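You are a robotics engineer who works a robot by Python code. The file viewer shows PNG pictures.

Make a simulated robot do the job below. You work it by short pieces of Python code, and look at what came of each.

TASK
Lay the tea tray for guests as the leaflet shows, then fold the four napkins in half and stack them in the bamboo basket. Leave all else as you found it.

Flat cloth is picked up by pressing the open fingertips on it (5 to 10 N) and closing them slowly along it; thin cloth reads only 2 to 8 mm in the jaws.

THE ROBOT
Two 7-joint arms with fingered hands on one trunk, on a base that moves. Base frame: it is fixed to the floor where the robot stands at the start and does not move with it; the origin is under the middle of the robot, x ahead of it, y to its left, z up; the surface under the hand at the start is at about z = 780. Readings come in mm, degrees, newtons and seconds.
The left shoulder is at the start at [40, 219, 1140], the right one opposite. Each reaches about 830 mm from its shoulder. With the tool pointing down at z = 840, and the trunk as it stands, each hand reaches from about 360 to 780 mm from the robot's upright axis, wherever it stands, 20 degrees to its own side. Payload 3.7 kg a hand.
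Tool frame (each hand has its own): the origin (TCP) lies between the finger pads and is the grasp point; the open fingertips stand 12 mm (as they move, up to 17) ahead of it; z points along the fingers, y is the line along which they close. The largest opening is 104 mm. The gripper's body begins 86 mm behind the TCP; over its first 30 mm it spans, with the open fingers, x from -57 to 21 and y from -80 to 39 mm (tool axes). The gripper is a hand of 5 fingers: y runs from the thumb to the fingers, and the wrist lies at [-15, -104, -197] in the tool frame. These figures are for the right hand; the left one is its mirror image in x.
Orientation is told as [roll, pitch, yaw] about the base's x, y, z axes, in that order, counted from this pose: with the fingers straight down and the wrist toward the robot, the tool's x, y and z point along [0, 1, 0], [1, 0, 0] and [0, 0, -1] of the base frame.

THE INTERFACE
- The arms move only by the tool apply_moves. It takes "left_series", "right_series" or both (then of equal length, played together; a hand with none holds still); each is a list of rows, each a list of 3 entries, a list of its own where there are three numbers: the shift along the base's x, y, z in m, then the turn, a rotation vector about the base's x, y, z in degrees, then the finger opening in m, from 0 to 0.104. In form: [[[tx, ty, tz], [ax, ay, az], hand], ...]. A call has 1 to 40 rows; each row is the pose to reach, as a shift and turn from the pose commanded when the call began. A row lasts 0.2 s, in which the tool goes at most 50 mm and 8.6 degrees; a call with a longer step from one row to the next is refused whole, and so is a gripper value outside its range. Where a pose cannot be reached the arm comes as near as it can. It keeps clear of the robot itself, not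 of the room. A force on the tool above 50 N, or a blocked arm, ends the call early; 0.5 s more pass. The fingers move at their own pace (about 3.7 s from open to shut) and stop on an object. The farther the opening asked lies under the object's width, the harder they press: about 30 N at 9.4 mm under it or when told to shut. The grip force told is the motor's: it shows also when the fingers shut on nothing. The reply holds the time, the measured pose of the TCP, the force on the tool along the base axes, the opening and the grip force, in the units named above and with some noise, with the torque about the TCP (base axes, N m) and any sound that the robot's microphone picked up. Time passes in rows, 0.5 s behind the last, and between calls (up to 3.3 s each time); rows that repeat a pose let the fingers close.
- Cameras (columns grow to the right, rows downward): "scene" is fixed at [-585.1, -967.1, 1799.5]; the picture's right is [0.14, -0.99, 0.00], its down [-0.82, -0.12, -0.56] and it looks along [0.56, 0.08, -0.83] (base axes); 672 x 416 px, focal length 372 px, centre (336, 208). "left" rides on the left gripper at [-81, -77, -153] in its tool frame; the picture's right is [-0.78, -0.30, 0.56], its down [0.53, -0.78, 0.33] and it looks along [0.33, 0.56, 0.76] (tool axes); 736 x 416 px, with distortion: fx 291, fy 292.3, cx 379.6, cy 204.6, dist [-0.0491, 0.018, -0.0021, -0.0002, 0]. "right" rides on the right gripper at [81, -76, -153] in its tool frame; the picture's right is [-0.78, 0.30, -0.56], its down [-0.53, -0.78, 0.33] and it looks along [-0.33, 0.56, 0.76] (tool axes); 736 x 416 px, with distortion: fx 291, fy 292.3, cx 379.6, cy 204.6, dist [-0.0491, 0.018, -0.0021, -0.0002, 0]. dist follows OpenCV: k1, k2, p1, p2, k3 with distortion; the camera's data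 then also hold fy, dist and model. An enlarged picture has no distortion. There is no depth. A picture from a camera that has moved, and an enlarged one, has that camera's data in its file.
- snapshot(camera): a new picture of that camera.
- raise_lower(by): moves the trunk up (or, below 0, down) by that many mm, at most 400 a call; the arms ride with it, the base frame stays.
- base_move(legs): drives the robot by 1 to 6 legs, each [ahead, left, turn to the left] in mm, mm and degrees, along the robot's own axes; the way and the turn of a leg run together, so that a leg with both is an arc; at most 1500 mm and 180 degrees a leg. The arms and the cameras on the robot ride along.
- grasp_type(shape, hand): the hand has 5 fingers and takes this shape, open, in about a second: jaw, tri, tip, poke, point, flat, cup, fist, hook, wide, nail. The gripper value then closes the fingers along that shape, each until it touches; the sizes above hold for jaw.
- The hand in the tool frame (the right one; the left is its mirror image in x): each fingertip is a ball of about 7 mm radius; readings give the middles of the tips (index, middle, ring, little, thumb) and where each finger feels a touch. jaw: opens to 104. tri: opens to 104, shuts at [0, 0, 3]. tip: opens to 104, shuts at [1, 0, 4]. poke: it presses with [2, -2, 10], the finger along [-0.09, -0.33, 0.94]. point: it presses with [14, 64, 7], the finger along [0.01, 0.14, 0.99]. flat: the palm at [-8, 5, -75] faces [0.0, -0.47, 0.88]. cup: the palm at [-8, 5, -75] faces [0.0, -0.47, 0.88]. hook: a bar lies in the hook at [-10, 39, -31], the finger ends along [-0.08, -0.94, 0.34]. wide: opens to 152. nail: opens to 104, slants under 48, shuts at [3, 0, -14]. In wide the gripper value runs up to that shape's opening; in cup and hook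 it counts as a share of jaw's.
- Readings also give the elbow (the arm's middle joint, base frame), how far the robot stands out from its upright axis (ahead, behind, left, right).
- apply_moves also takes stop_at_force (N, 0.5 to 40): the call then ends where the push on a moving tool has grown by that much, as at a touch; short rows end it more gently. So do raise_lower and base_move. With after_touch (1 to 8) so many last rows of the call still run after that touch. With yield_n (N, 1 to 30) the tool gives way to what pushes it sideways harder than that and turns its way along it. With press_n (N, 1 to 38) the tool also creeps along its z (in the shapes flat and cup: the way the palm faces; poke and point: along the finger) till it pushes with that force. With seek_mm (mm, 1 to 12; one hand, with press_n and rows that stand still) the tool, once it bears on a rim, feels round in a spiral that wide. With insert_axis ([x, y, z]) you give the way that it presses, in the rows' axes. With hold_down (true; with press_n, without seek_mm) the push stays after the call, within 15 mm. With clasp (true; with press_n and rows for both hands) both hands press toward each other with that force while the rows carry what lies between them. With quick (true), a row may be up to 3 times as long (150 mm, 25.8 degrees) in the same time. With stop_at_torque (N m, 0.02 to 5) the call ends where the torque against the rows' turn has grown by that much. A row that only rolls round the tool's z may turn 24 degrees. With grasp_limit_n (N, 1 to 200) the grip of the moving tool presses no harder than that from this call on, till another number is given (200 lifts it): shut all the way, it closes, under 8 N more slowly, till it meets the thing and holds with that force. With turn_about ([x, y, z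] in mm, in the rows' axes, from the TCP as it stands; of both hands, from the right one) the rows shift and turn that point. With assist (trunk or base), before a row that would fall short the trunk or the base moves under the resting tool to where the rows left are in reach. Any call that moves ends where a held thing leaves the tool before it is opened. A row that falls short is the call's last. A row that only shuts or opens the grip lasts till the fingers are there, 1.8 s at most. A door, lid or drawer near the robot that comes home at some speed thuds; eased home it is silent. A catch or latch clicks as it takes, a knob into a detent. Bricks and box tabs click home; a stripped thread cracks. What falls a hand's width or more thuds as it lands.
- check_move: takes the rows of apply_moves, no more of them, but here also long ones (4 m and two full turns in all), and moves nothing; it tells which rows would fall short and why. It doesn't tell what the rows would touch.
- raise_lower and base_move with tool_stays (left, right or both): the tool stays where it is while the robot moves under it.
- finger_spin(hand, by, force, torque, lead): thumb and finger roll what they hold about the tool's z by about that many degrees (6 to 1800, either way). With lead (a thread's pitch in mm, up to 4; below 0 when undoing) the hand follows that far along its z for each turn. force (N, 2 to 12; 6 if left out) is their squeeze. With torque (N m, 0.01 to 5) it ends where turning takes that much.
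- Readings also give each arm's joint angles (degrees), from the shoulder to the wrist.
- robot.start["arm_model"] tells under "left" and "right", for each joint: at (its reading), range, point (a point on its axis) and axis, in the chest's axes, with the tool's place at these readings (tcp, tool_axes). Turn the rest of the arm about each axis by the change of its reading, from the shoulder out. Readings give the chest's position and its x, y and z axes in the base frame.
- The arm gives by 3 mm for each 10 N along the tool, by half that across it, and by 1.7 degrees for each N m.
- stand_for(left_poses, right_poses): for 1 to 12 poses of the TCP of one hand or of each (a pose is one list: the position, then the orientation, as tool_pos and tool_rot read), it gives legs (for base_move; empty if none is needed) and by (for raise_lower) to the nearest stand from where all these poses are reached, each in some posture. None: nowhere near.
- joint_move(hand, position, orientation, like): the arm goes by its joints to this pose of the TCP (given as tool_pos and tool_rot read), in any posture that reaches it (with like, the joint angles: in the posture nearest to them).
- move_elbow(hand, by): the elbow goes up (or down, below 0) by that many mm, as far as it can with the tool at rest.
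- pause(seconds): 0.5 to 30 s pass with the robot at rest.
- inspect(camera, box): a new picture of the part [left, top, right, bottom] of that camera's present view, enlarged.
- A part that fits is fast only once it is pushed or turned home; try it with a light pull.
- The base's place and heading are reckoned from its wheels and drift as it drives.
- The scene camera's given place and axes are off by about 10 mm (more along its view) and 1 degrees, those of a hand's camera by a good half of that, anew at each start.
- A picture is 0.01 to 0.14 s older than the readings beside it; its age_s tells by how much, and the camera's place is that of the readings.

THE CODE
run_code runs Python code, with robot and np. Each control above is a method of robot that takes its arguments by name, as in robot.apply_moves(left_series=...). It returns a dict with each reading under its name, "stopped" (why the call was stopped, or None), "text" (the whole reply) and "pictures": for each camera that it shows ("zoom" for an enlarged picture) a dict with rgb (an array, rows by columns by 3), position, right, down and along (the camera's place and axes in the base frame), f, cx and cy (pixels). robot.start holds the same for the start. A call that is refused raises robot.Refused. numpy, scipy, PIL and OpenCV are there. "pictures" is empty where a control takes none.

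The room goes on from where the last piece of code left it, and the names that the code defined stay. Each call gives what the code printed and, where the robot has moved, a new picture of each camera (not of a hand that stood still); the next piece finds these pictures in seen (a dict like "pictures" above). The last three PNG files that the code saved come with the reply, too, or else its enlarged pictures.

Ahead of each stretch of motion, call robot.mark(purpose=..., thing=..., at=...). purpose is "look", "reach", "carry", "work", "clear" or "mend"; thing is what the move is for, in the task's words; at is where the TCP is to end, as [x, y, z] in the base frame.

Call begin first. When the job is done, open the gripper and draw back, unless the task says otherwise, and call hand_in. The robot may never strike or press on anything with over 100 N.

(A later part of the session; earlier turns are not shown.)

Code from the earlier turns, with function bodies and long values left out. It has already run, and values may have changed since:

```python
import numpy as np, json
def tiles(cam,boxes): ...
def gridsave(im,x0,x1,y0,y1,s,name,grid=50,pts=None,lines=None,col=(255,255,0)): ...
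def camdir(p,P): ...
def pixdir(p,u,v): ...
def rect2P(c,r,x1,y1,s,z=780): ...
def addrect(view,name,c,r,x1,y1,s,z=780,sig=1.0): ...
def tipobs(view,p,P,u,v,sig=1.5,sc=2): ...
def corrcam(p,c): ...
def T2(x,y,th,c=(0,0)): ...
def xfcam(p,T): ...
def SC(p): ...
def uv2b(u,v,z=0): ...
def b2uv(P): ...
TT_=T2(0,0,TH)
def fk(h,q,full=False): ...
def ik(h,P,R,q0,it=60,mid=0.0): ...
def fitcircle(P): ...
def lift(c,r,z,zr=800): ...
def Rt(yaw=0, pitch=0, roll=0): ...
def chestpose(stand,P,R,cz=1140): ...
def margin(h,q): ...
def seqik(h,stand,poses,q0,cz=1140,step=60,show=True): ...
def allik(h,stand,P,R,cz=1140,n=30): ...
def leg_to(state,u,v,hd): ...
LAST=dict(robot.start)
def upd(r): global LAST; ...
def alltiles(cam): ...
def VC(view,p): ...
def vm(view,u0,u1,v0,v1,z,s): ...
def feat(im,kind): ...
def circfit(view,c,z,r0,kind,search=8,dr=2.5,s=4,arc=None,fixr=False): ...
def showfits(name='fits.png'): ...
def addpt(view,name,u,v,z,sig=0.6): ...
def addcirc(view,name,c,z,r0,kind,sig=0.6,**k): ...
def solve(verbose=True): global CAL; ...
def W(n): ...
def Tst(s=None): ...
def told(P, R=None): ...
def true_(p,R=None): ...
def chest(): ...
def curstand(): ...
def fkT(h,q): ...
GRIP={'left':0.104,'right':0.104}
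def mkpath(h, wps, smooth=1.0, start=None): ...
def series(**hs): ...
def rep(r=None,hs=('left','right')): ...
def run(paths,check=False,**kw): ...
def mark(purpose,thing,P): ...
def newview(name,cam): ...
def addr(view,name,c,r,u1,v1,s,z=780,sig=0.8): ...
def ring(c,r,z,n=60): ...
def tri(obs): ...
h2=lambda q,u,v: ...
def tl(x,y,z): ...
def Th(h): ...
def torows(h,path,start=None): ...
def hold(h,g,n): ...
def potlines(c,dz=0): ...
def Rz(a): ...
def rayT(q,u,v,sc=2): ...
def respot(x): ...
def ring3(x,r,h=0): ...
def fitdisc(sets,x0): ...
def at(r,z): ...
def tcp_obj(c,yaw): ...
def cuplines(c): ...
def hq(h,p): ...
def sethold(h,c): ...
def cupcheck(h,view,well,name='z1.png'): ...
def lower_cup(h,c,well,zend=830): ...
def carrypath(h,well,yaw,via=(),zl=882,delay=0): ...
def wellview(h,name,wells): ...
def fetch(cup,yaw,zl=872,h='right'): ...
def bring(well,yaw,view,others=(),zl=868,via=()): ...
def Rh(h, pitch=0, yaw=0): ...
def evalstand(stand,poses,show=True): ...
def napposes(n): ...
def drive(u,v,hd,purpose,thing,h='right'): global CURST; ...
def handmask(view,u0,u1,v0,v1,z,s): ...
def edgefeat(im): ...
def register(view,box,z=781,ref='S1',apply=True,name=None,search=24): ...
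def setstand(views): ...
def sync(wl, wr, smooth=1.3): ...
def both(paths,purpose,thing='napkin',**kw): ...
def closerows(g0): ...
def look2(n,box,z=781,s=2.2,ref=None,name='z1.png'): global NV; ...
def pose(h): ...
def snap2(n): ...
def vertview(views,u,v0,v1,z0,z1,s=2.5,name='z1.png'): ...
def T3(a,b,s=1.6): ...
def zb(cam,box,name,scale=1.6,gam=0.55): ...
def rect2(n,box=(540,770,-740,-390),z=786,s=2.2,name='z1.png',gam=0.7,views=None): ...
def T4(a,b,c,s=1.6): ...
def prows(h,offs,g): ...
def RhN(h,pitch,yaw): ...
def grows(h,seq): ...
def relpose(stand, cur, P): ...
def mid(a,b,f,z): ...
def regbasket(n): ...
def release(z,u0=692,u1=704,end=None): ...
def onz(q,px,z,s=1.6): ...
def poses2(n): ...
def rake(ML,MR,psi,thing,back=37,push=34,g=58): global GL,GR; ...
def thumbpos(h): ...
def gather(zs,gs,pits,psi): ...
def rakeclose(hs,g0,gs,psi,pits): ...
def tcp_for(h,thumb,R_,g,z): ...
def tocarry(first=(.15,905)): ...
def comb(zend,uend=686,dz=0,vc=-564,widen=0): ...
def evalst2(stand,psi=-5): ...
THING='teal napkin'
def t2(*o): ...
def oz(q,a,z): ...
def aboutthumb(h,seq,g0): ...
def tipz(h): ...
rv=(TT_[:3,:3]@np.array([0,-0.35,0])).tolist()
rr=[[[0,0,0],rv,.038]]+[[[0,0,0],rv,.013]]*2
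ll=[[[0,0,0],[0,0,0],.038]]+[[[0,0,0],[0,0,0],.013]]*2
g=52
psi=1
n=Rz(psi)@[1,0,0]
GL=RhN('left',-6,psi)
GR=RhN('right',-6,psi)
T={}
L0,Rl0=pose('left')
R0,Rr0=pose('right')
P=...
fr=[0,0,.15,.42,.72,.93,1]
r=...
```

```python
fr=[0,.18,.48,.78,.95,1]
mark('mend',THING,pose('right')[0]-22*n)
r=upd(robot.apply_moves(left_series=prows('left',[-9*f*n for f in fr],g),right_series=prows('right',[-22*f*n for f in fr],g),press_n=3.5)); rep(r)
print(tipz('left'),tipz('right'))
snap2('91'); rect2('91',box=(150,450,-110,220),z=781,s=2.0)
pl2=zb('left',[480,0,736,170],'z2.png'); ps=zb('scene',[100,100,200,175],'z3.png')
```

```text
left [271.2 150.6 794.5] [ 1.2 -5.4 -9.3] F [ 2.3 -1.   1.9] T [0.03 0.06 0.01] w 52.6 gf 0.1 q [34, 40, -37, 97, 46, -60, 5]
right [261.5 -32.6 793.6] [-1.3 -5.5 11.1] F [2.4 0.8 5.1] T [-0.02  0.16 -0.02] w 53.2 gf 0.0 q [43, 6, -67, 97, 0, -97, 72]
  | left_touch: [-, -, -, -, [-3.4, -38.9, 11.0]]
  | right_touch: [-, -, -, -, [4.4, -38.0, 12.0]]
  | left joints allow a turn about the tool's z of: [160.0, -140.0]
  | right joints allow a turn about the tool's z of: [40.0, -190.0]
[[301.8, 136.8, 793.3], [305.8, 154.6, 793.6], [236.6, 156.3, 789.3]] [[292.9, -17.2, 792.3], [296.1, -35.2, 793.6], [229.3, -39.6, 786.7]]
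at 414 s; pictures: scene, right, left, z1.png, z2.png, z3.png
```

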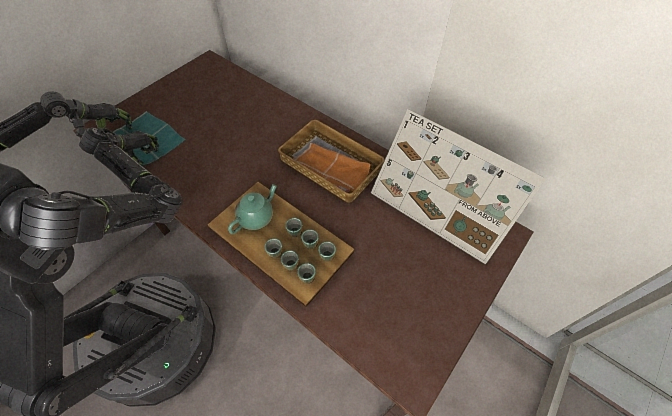

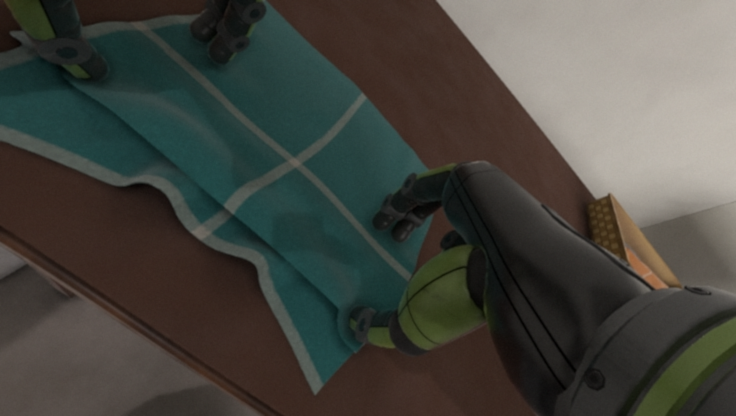

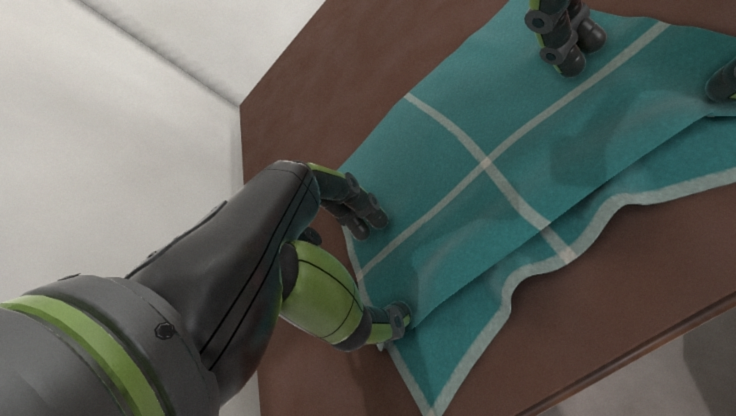

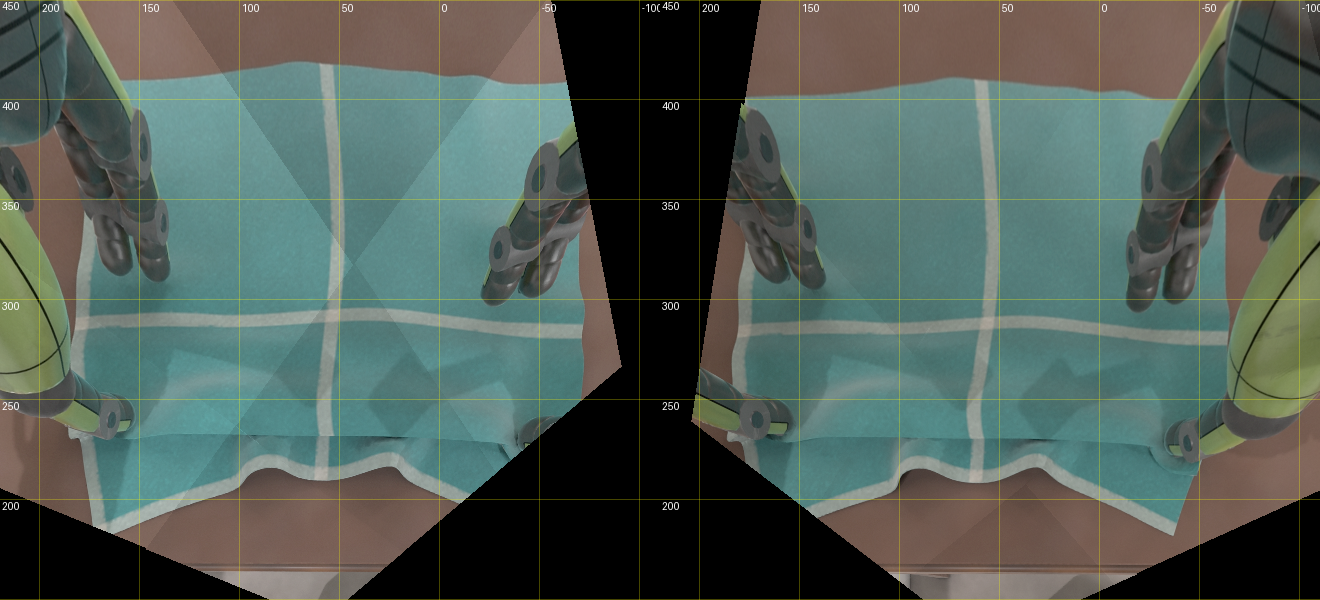

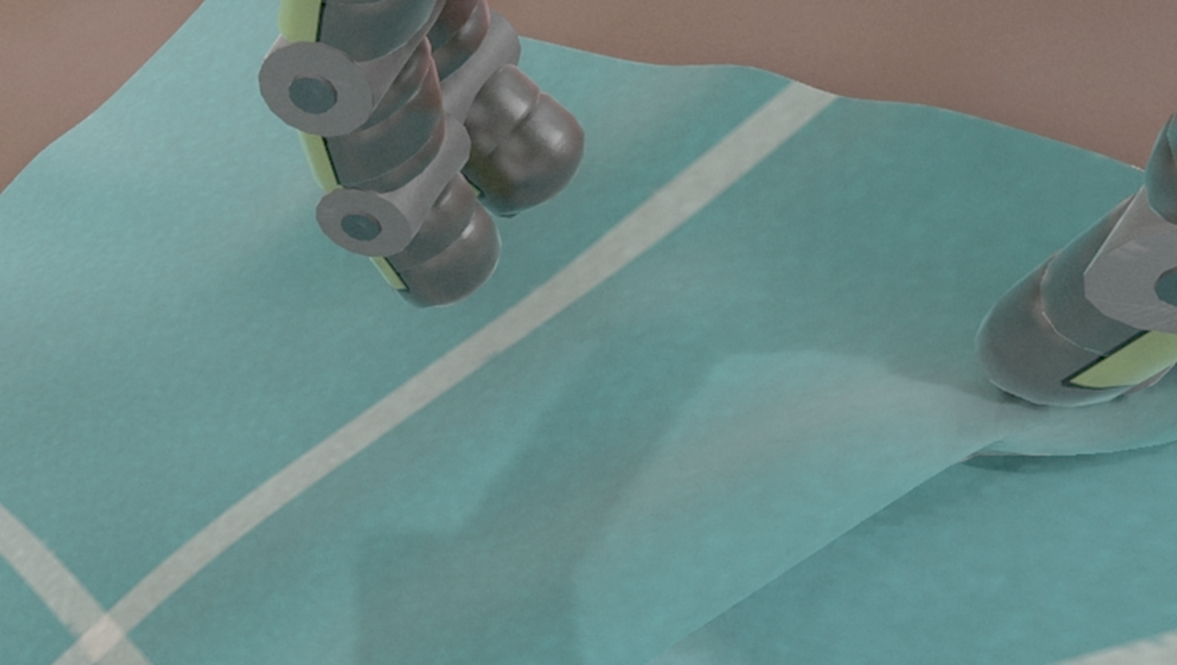

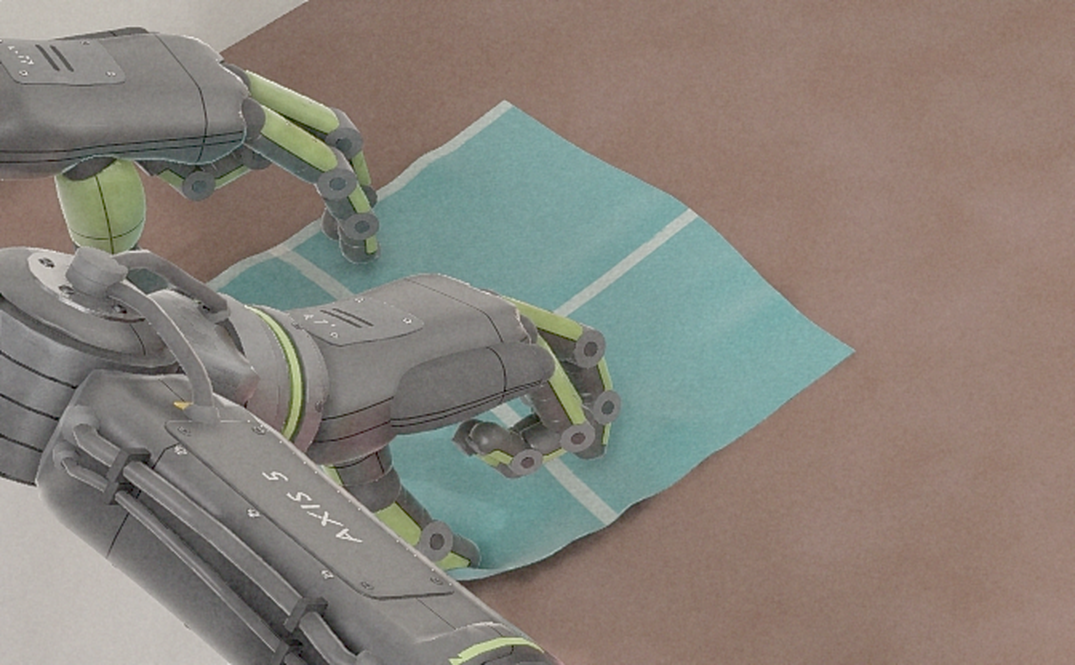

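```python
fr=[0,.2,.55,.87,1]
mark('work',THING,pose('right')[0]+17*n)
r=upd(robot.apply_moves(left_series=prows('left',[17*f*n for f in fr],g),right_series=prows('right',[17*f*n for f in fr],g),press_n=3.5)); rep(r)
print(tipz('left'),tipz('right'))
pr=zb('right',[0,0,260,147],'z1.png'); pl2=zb('left',[480,0,736,170],'z2.png'); ps=zb('scene',[110,100,200,175],'z3.png')
```

```text
left [287.8 151.7 794.7] [ 1.2 -5.2 -9.2] F [-1.2 -0.8  1.4] T [0.05 0.07 0.03] w 51.9 gf 0.1 q [37, 38, -38, 93, 47, -60, 3]
right [276.5 -32.8 792.7] [-1.4 -5.4 11.2] F [-1.1  0.2  1.1] T [-0.    0.02 -0.02] w 53.2 gf 0.1 q [43, 6, -66, 95, 1, -95, 71]
  | left_touch: [-, -, -, -, [-2.9, -36.1, 10.9]]
  | left joints allow a turn about the tool's z of: [110.0, -180.0]
  | right joints allow a turn about the tool's z of: [40.0, -180.0]
[[318.3, 137.9, 793.3], [322.3, 155.7, 793.7], [254.9, 158.7, 790.1]] [[307.8, -17.3, 791.3], [311.1, -35.3, 792.7], [242.5, -39.1, 787.5]]
at 416 s; pictures: scene, right, left, z1.png, z2.png, z3.png
```

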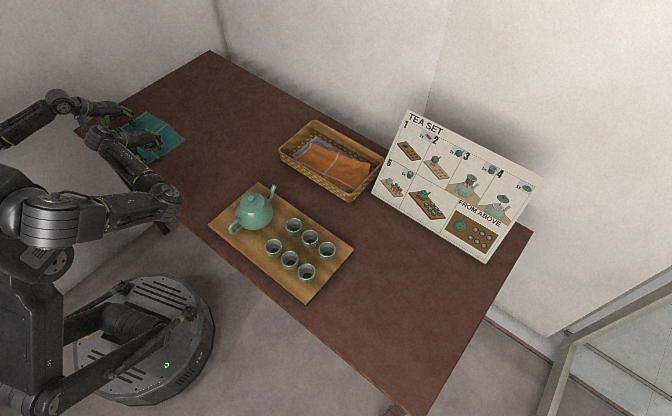

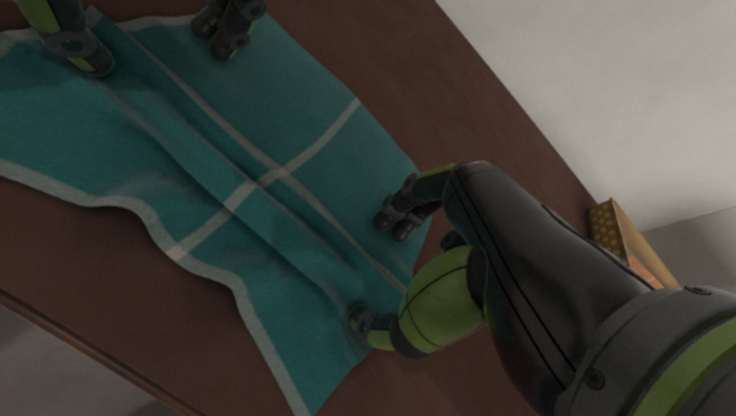

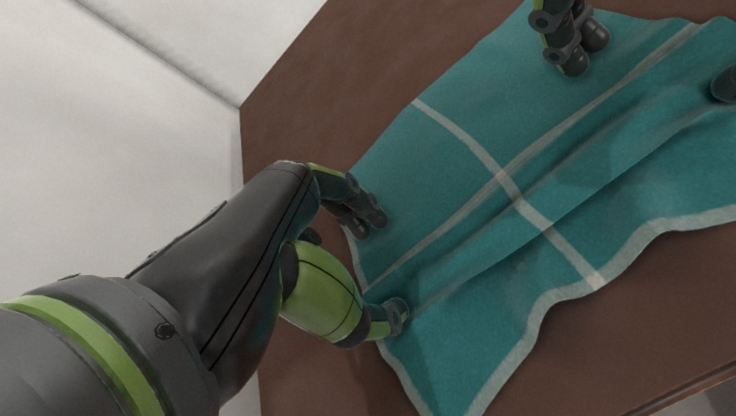

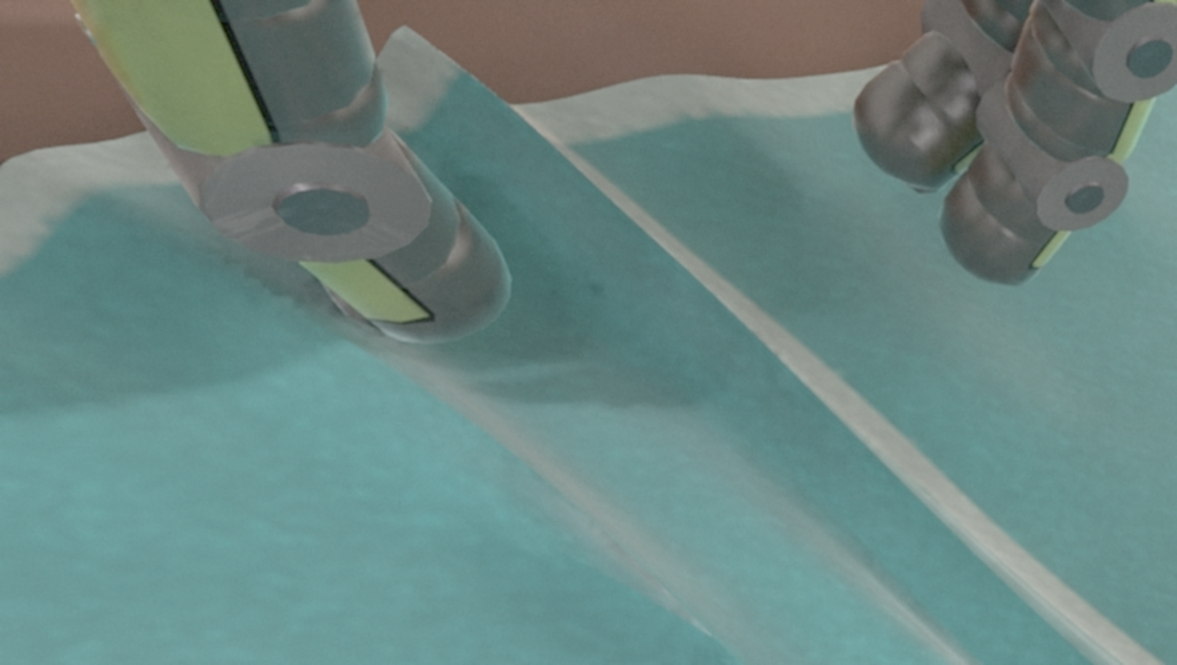

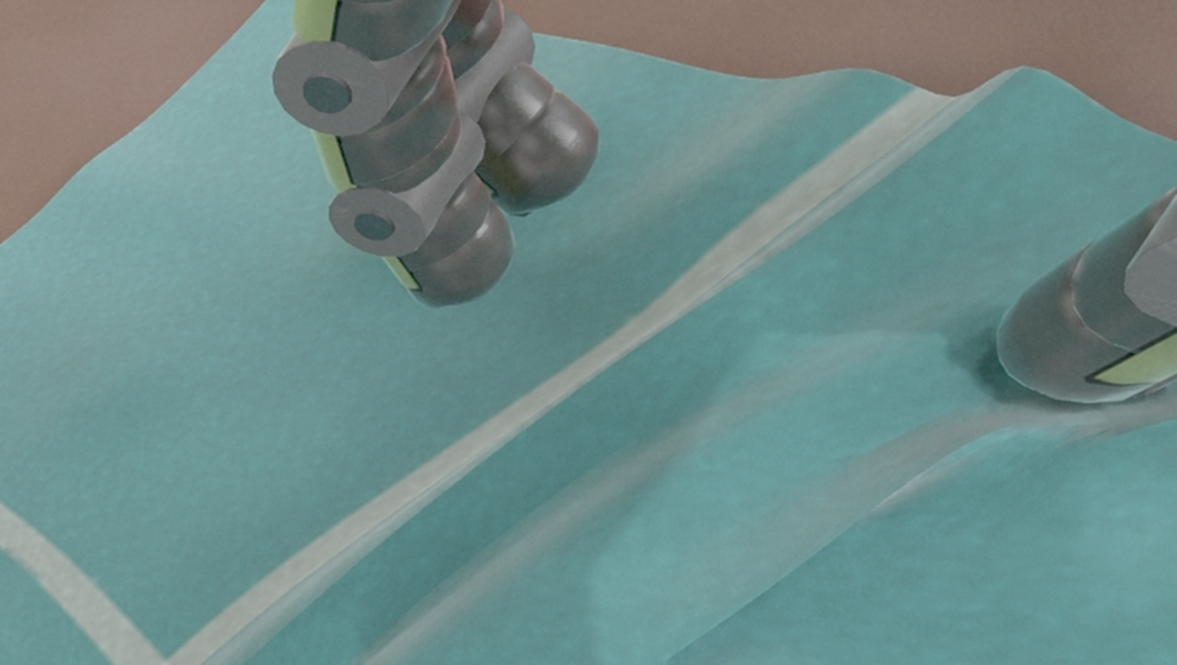

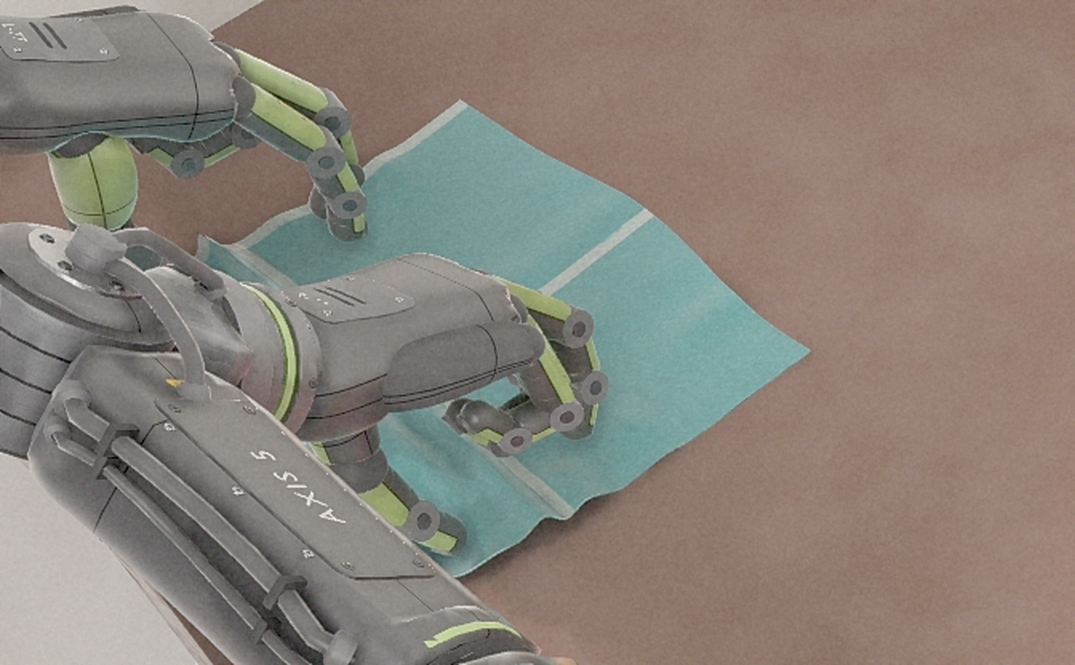

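```python
fr=[0,.2,.55,.87,1]
mark('work',THING,pose('right')[0]+17*n)
r=upd(robot.apply_moves(left_series=prows('left',[9*f*n for f in fr],g),right_series=prows('right',[17*f*n for f in fr],g),press_n=3.5)); rep(r)
print(tipz('left'),tipz('right')); snap2('92')
pr=zb('right',[0,0,260,147],'z1.png'); pl2=zb('left',[480,0,736,170],'z2.png'); ps=zb('scene',[110,100,200,175],'z3.png')
```

```text
left [295.8 152.  795.3] [ 1.1 -5.1 -9.2] F [-3.5 -0.5  5. ] T [0.04 0.24 0.03] w 55.0 gf 0.0 q [38, 36, -38, 91, 47, -60, 2]
right [293.7 -31.7 792.9] [-1.4 -5.4 11.2] F [-1.  -0.1  0.7] T [-0.   -0.01 -0.02] w 50.9 gf 0.1 q [44, 6, -64, 92, 2, -93, 69]
  | left_touch: [-, -, -, -, [-3.7, -43.1, 12.0]]
  | left joints allow a turn about the tool's z of: [100.0, -170.0]
  | right joints allow a turn about the tool's z of: [50.0, -160.0]
[[326.3, 138.2, 793.9], [330.3, 156.0, 794.2], [259.3, 158.5, 789.2]] [[325.0, -16.3, 791.5], [328.3, -34.3, 792.9], [263.8, -38.4, 787.4]]
at 417 s; pictures: scene, right, left, z1.png, z2.png, z3.png
```

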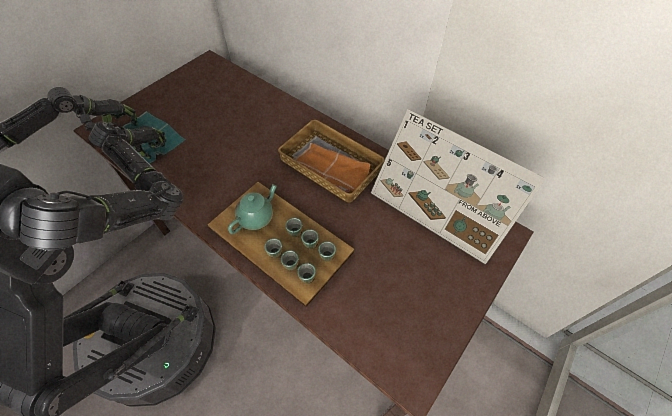

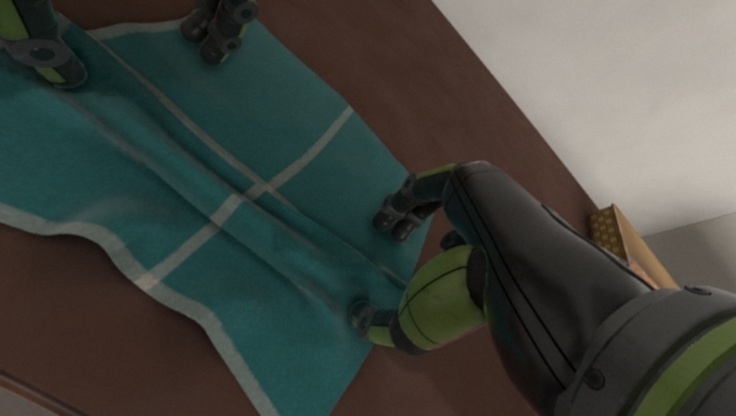

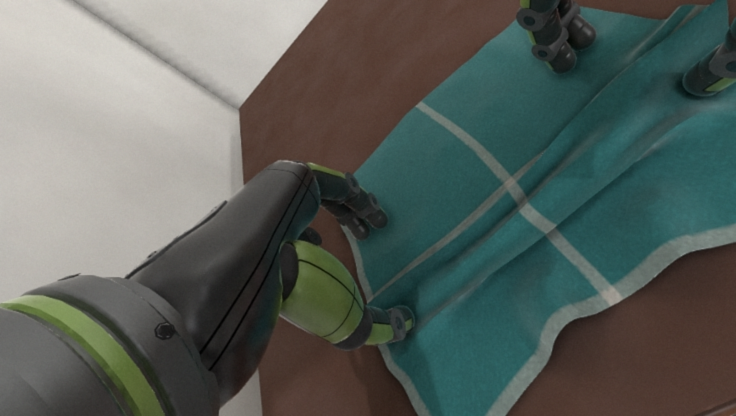

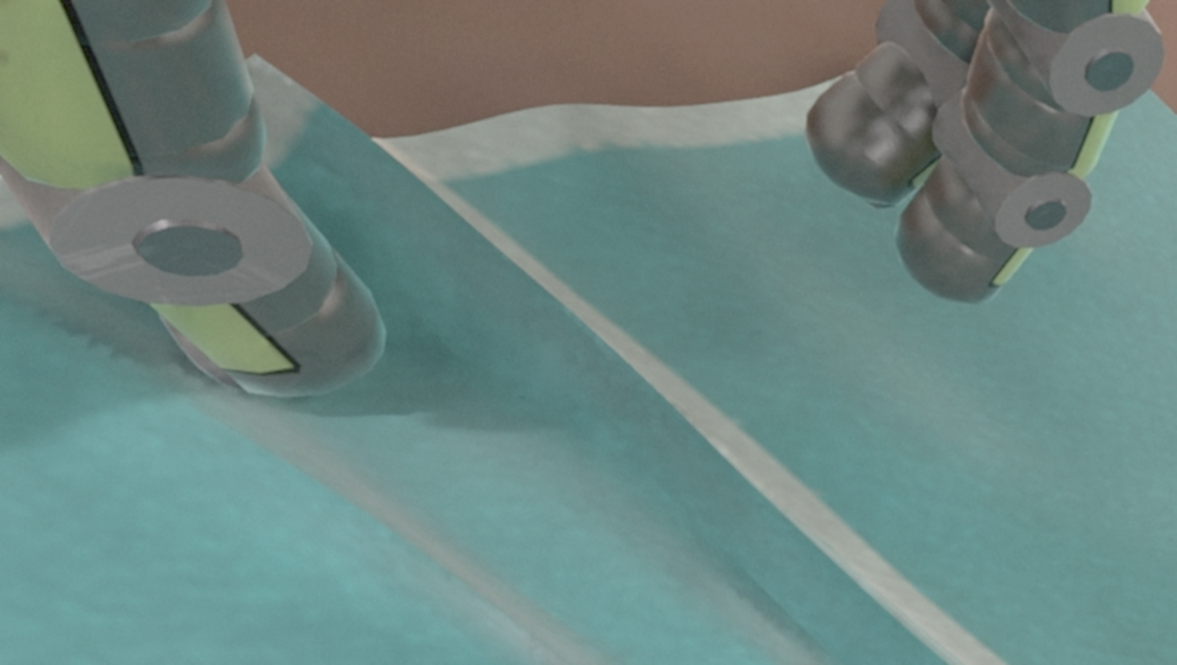

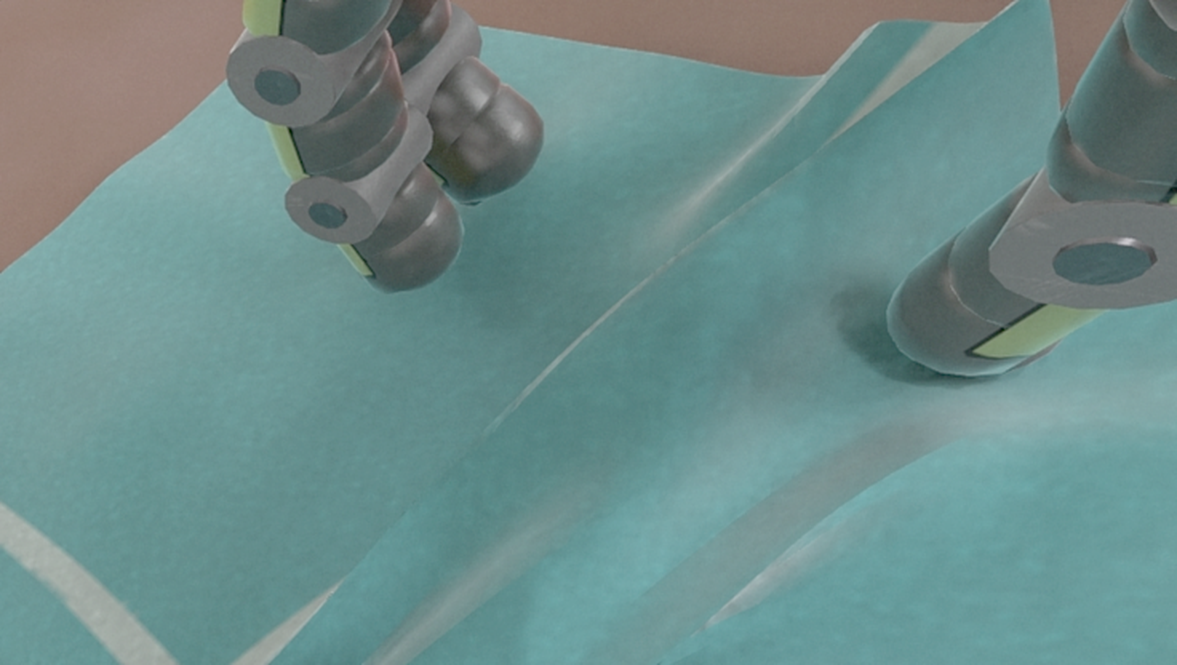

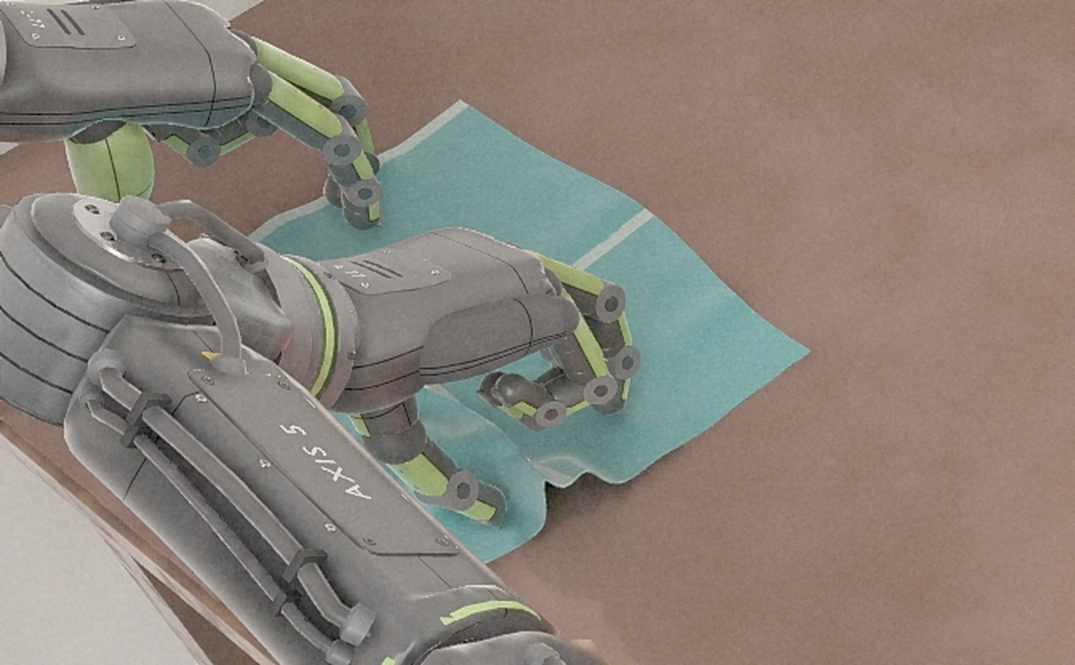

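```python
qr=VC('R92',pr); ql2=VC('L92',pl2); qs=SC(ps)
print('right crest end',t2((qs,(547,483)),(ql2,(1042,-3))),'2nd',t2((qs,(584,473)),(ql2,(877,22))),'foot',t2((qs,(622,483)),(ql2,(822,76))))
pl=zb('left',[330,220,490,380],'z1.png'); pr2=zb('right',[290,200,450,360],'z2.png'); ql=VC('L92',pl); qr2=VC('R92',pr2)
for z in (781,790,795,800):
    print(z,'L: end',oz(qr,(254,55),z),'mid',oz(qr,(480,232),z),oz(qr,(600,335),z),'| R:',oz(ql2,(830,145),z),oz(ql2,(700,237),z),oz(ql2,(560,357),z))
print('line far side L',oz(qr,(440,181),781),oz(qr,(570,287),781))
rect2('92',box=(180,360,-100,210),z=781,s=2.2,name='z3.png')
```

```text
right crest end [281.1 -64.9 806.1] 2nd [296.7 -64.4 799.5] foot [306.2 -67.7 786.3]
781 L: end [285.7 194.1 781. ] mid [287.5 167.4 781. ] [287.6 151.1 781. ] | R: [300.4 -62.7 781. ] [302.3 -44.7 781. ] [301.6 -21.  781. ]
790 L: end [280.3 185.6 790. ] mid [282.  160.4 790. ] [282.1 145.  790. ] | R: [294.7 -55.4 790. ] [296.5 -38.3 790. ] [295.8 -15.8 790. ]
795 L: end [277.3 180.8 795. ] mid [278.9 156.4 795. ] [279.  141.5 795. ] | R: [291.5 -51.3 795. ] [293.3 -34.8 795. ] [292.6 -13.  795. ]
800 L: end [274.3 176.1 800. ] mid [275.9 152.5 800. ] [275.9 138.1 800. ] | R: [288.3 -47.2 800. ] [290.  -31.2 800. ] [289.4 -10.1 800. ]
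line far side L [289.3 174.7 781. ] [290.  157.9 781. ]
at 417 s; pictures: z1.png, z2.png, z3.png
```

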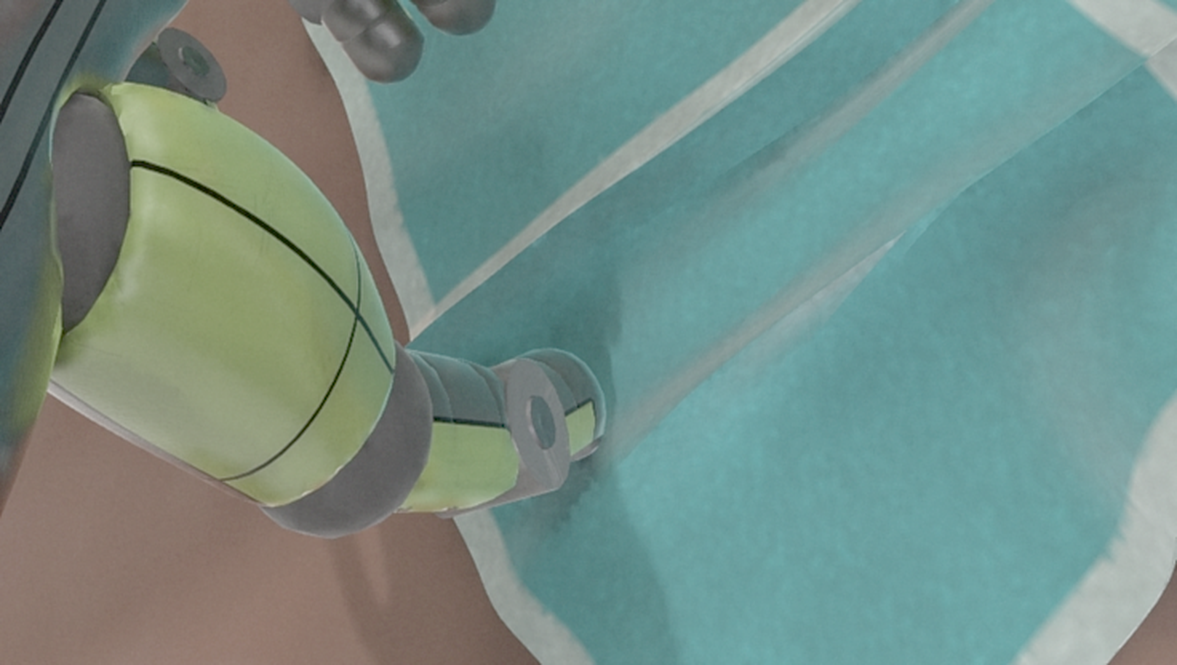

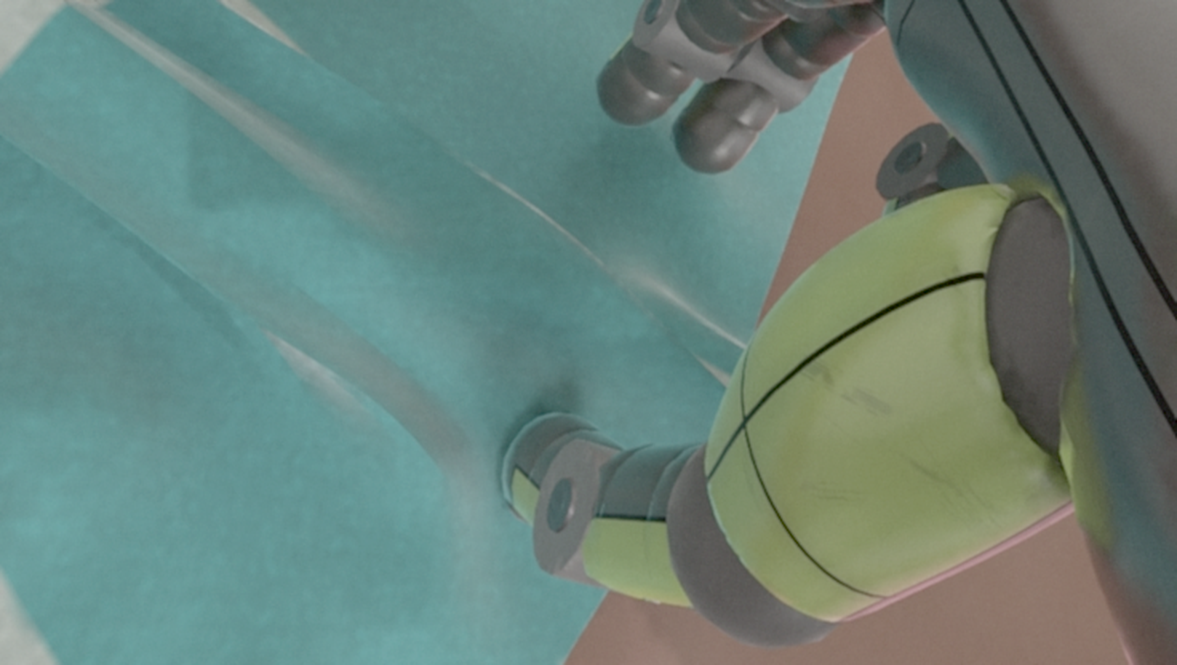

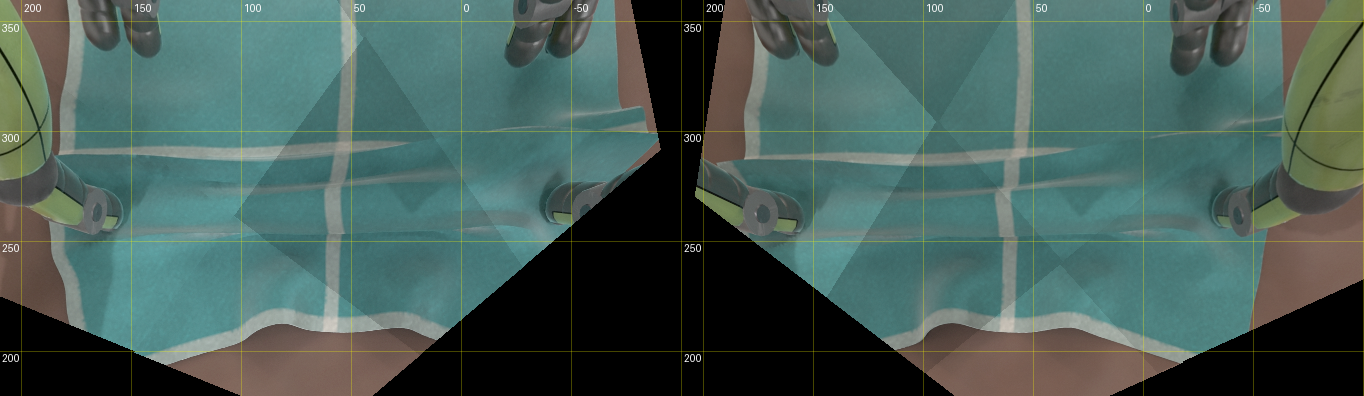

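```python
L0,Rl0=pose('left'); R0,Rr0=pose('right')
GL=RhN('left',-1.5,psi); GR=RhN('right',-2,psi)
TL=np.array([281.5,155.5,794.3]); TR=np.array([289.,-33.5,793.3])
wl=[(L0+[0,0,4],Rl0,53,5,1),(TL+[0,0,4],GL,22,5,6),(TL,GL,22,3,2)]
wr=[(R0+[0,0,4],Rr0,51,5,1),(TR+[0,0,7],GR,22,5,6),(TR,GR,22,3,2)]
both(sync(wl,wr,smooth=0.5),'reach',THING)
print(tipz('left'),tipz('right')); snap2('93')
pr=zb('right',[0,0,260,147],'z1.png'); pl2=zb('left',[480,0,736,170],'z2.png'); ps=zb('scene',[110,100,200,175],'z3.png')
```

```text
left [282.4 155.2 792.9] [ 0.4 -1.9 -8.8] F [-0.2 -0.2  1.8] T [ 0.01  0.03 -0.01] w 21.8 gf 0.0 q [38, 38, -38, 91, 48, -63, 3]
right [289.1 -34.1 792.8] [-0.4 -2.3 11.2] F [-0.4 -0.2  0.2] T [ 0.04 -0.    0.  ] w 21.8 gf 0.0 q [44, 6, -62, 92, 5, -94, 68]
  | left_touch: [-, -, -, -, [-3.7, -21.8, 12.2]]
  | left joints allow a turn about the tool's z of: [100.0, -170.0]
  | right joints allow a turn about the tool's z of: [50.0, -160.0]
elbows [-112.  231.  946.] [ 148. -356.  919.]
[[298.6, 143.0, 789.7], [302.1, 161.4, 789.1], [263.6, 158.1, 789.1]] [[305.1, -21.3, 789.6], [308.5, -39.4, 789.7], [270.8, -38.0, 788.4]]
at 420 s; pictures: scene, right, left, z1.png, z2.png, z3.png
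```

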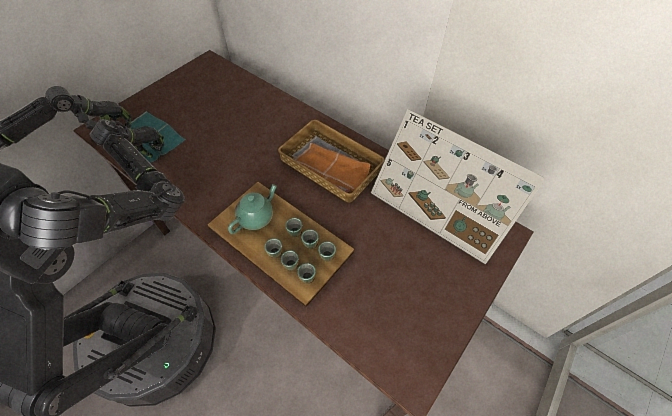

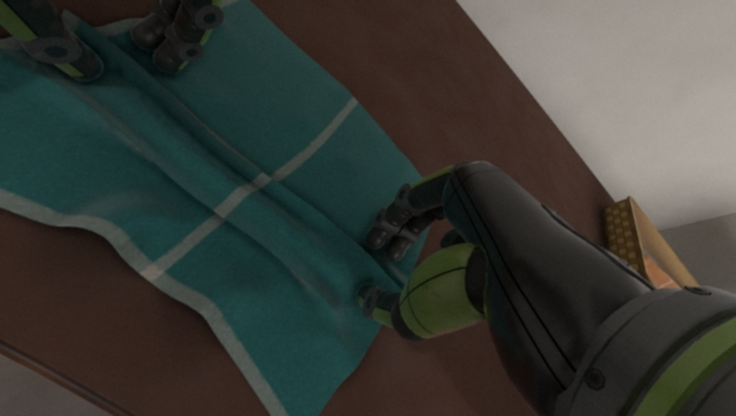

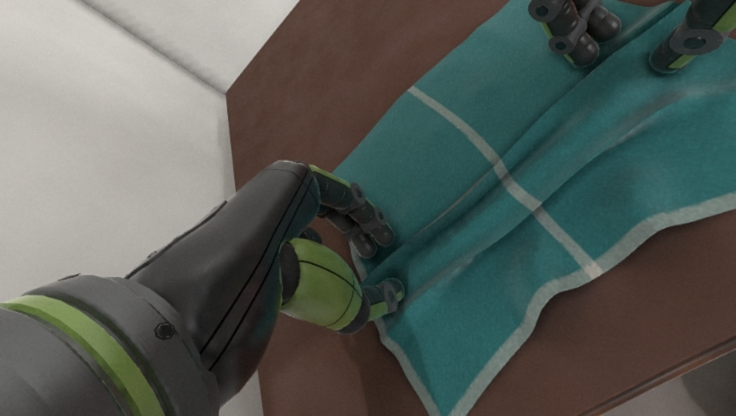

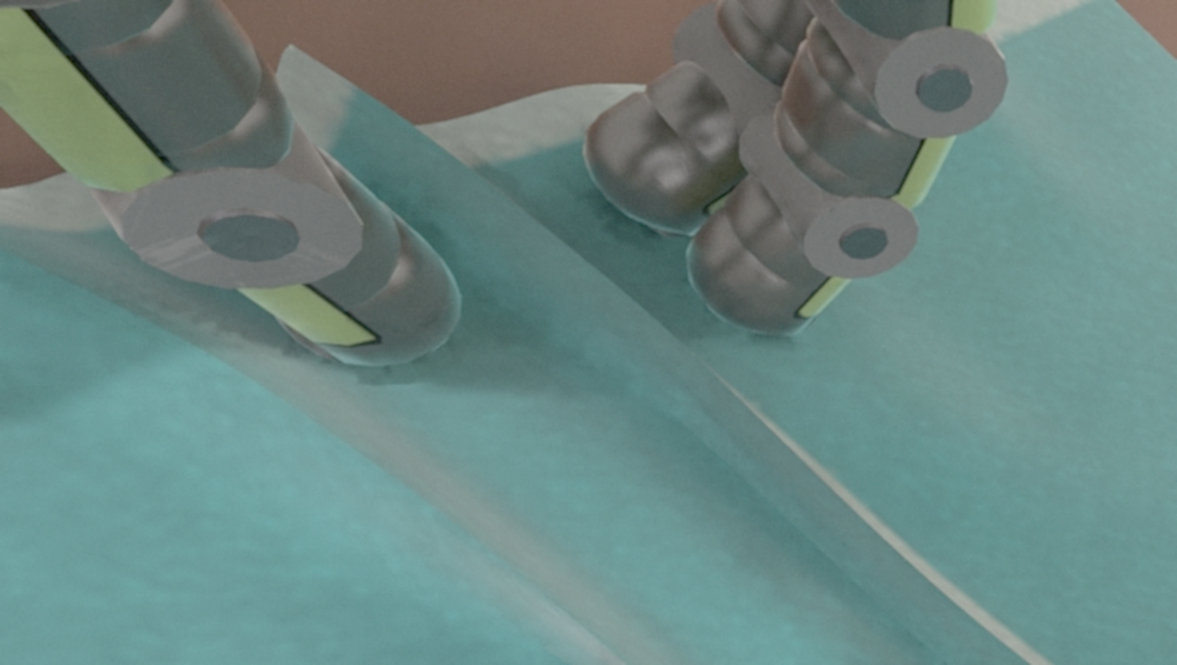

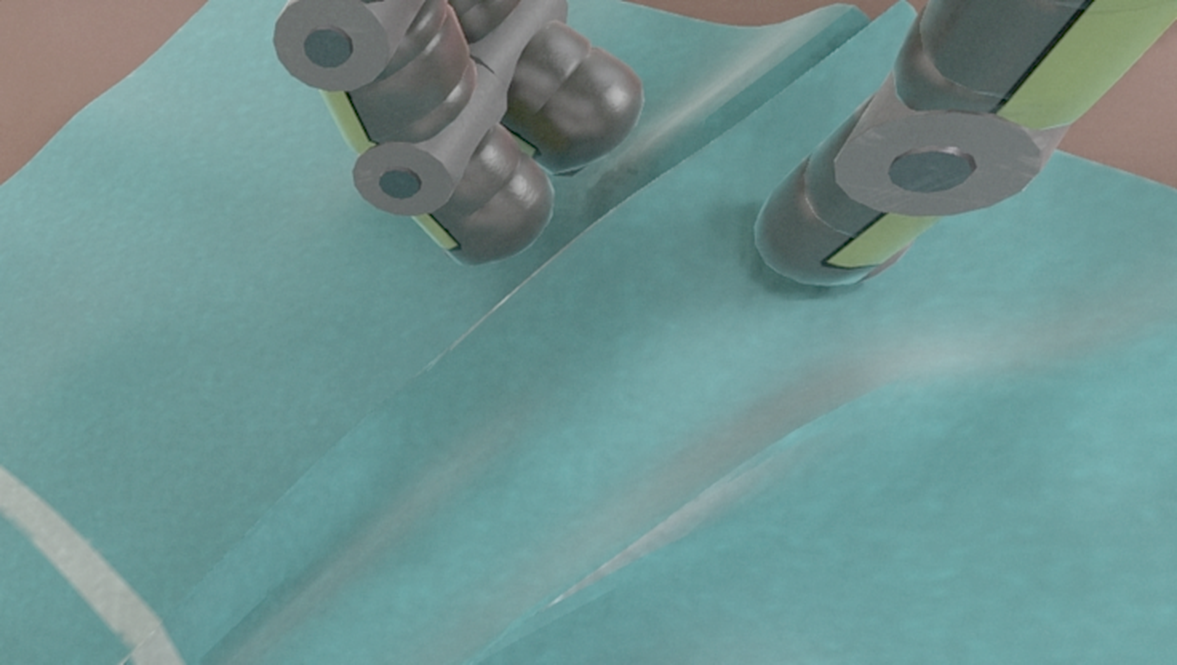

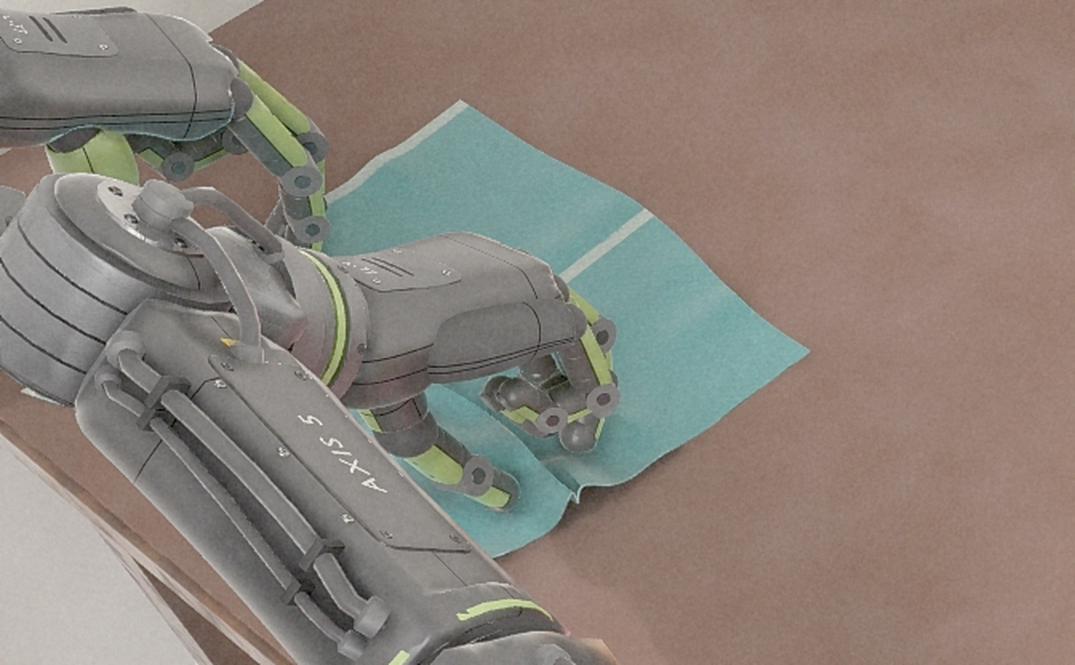

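```python
L0,Rl0=pose('left'); R0,Rr0=pose('right'); GL=RhN('left',-1,psi); GR=RhN('right',-0.7,psi)
P={'left':[(L0-d*n+[0,0,0.5],GL,0.) for d in(1.5,3.2,4.8,6,6,6)],'right':[(R0-d*n+[0,0,-1.2],GR,0.) for d in(1.3,2.8,4.2,5,5,5)]}
mark('work',THING,P['right'][-1][0]); r=run(P)
print(tipz('left'),tipz('right')); snap2('94')
pr=zb('right',[0,0,260,147],'z1.png'); pl2=zb('left',[480,0,736,170],'z2.png'); ps=zb('scene',[110,100,200,175],'z3.png')
```

```text
left [276.8 155.1 793.6] [ 0.3 -1.1 -8.8] F [ 0.7 -0.2  1.7] T [ 0.   -0.01 -0.01] w 0.0 gf 14.7 q [38, 38, -38, 92, 48, -64, 4]
right [283.9 -32.6 793.4] [ 0.3 -0.5 11.2] F [-1.2  0.9  2.7] T [0.06 0.06 0.02] w 0.0 gf 30.0 q [44, 6, -62, 92, 6, -94, 68]
  | left_mean force: [0.59, -0.83, 1.41]
  | right_mean force: [-0.36, 0.62, 2.11]
  | left joints allow a turn about the tool's z of: [100.0, -170.0]
  | right joints allow a turn about the tool's z of: [40.0, -160.0]
[[276.6, 143.7, 789.8], [279.6, 165.8, 789.5], [270.3, 155.1, 790.0]] [[285.6, -22.5, 788.9], [288.7, -41.4, 788.2], [276.8, -33.3, 788.4]]
at 422 s; pictures: scene, right, left, z1.png, z2.png, z3.png
```

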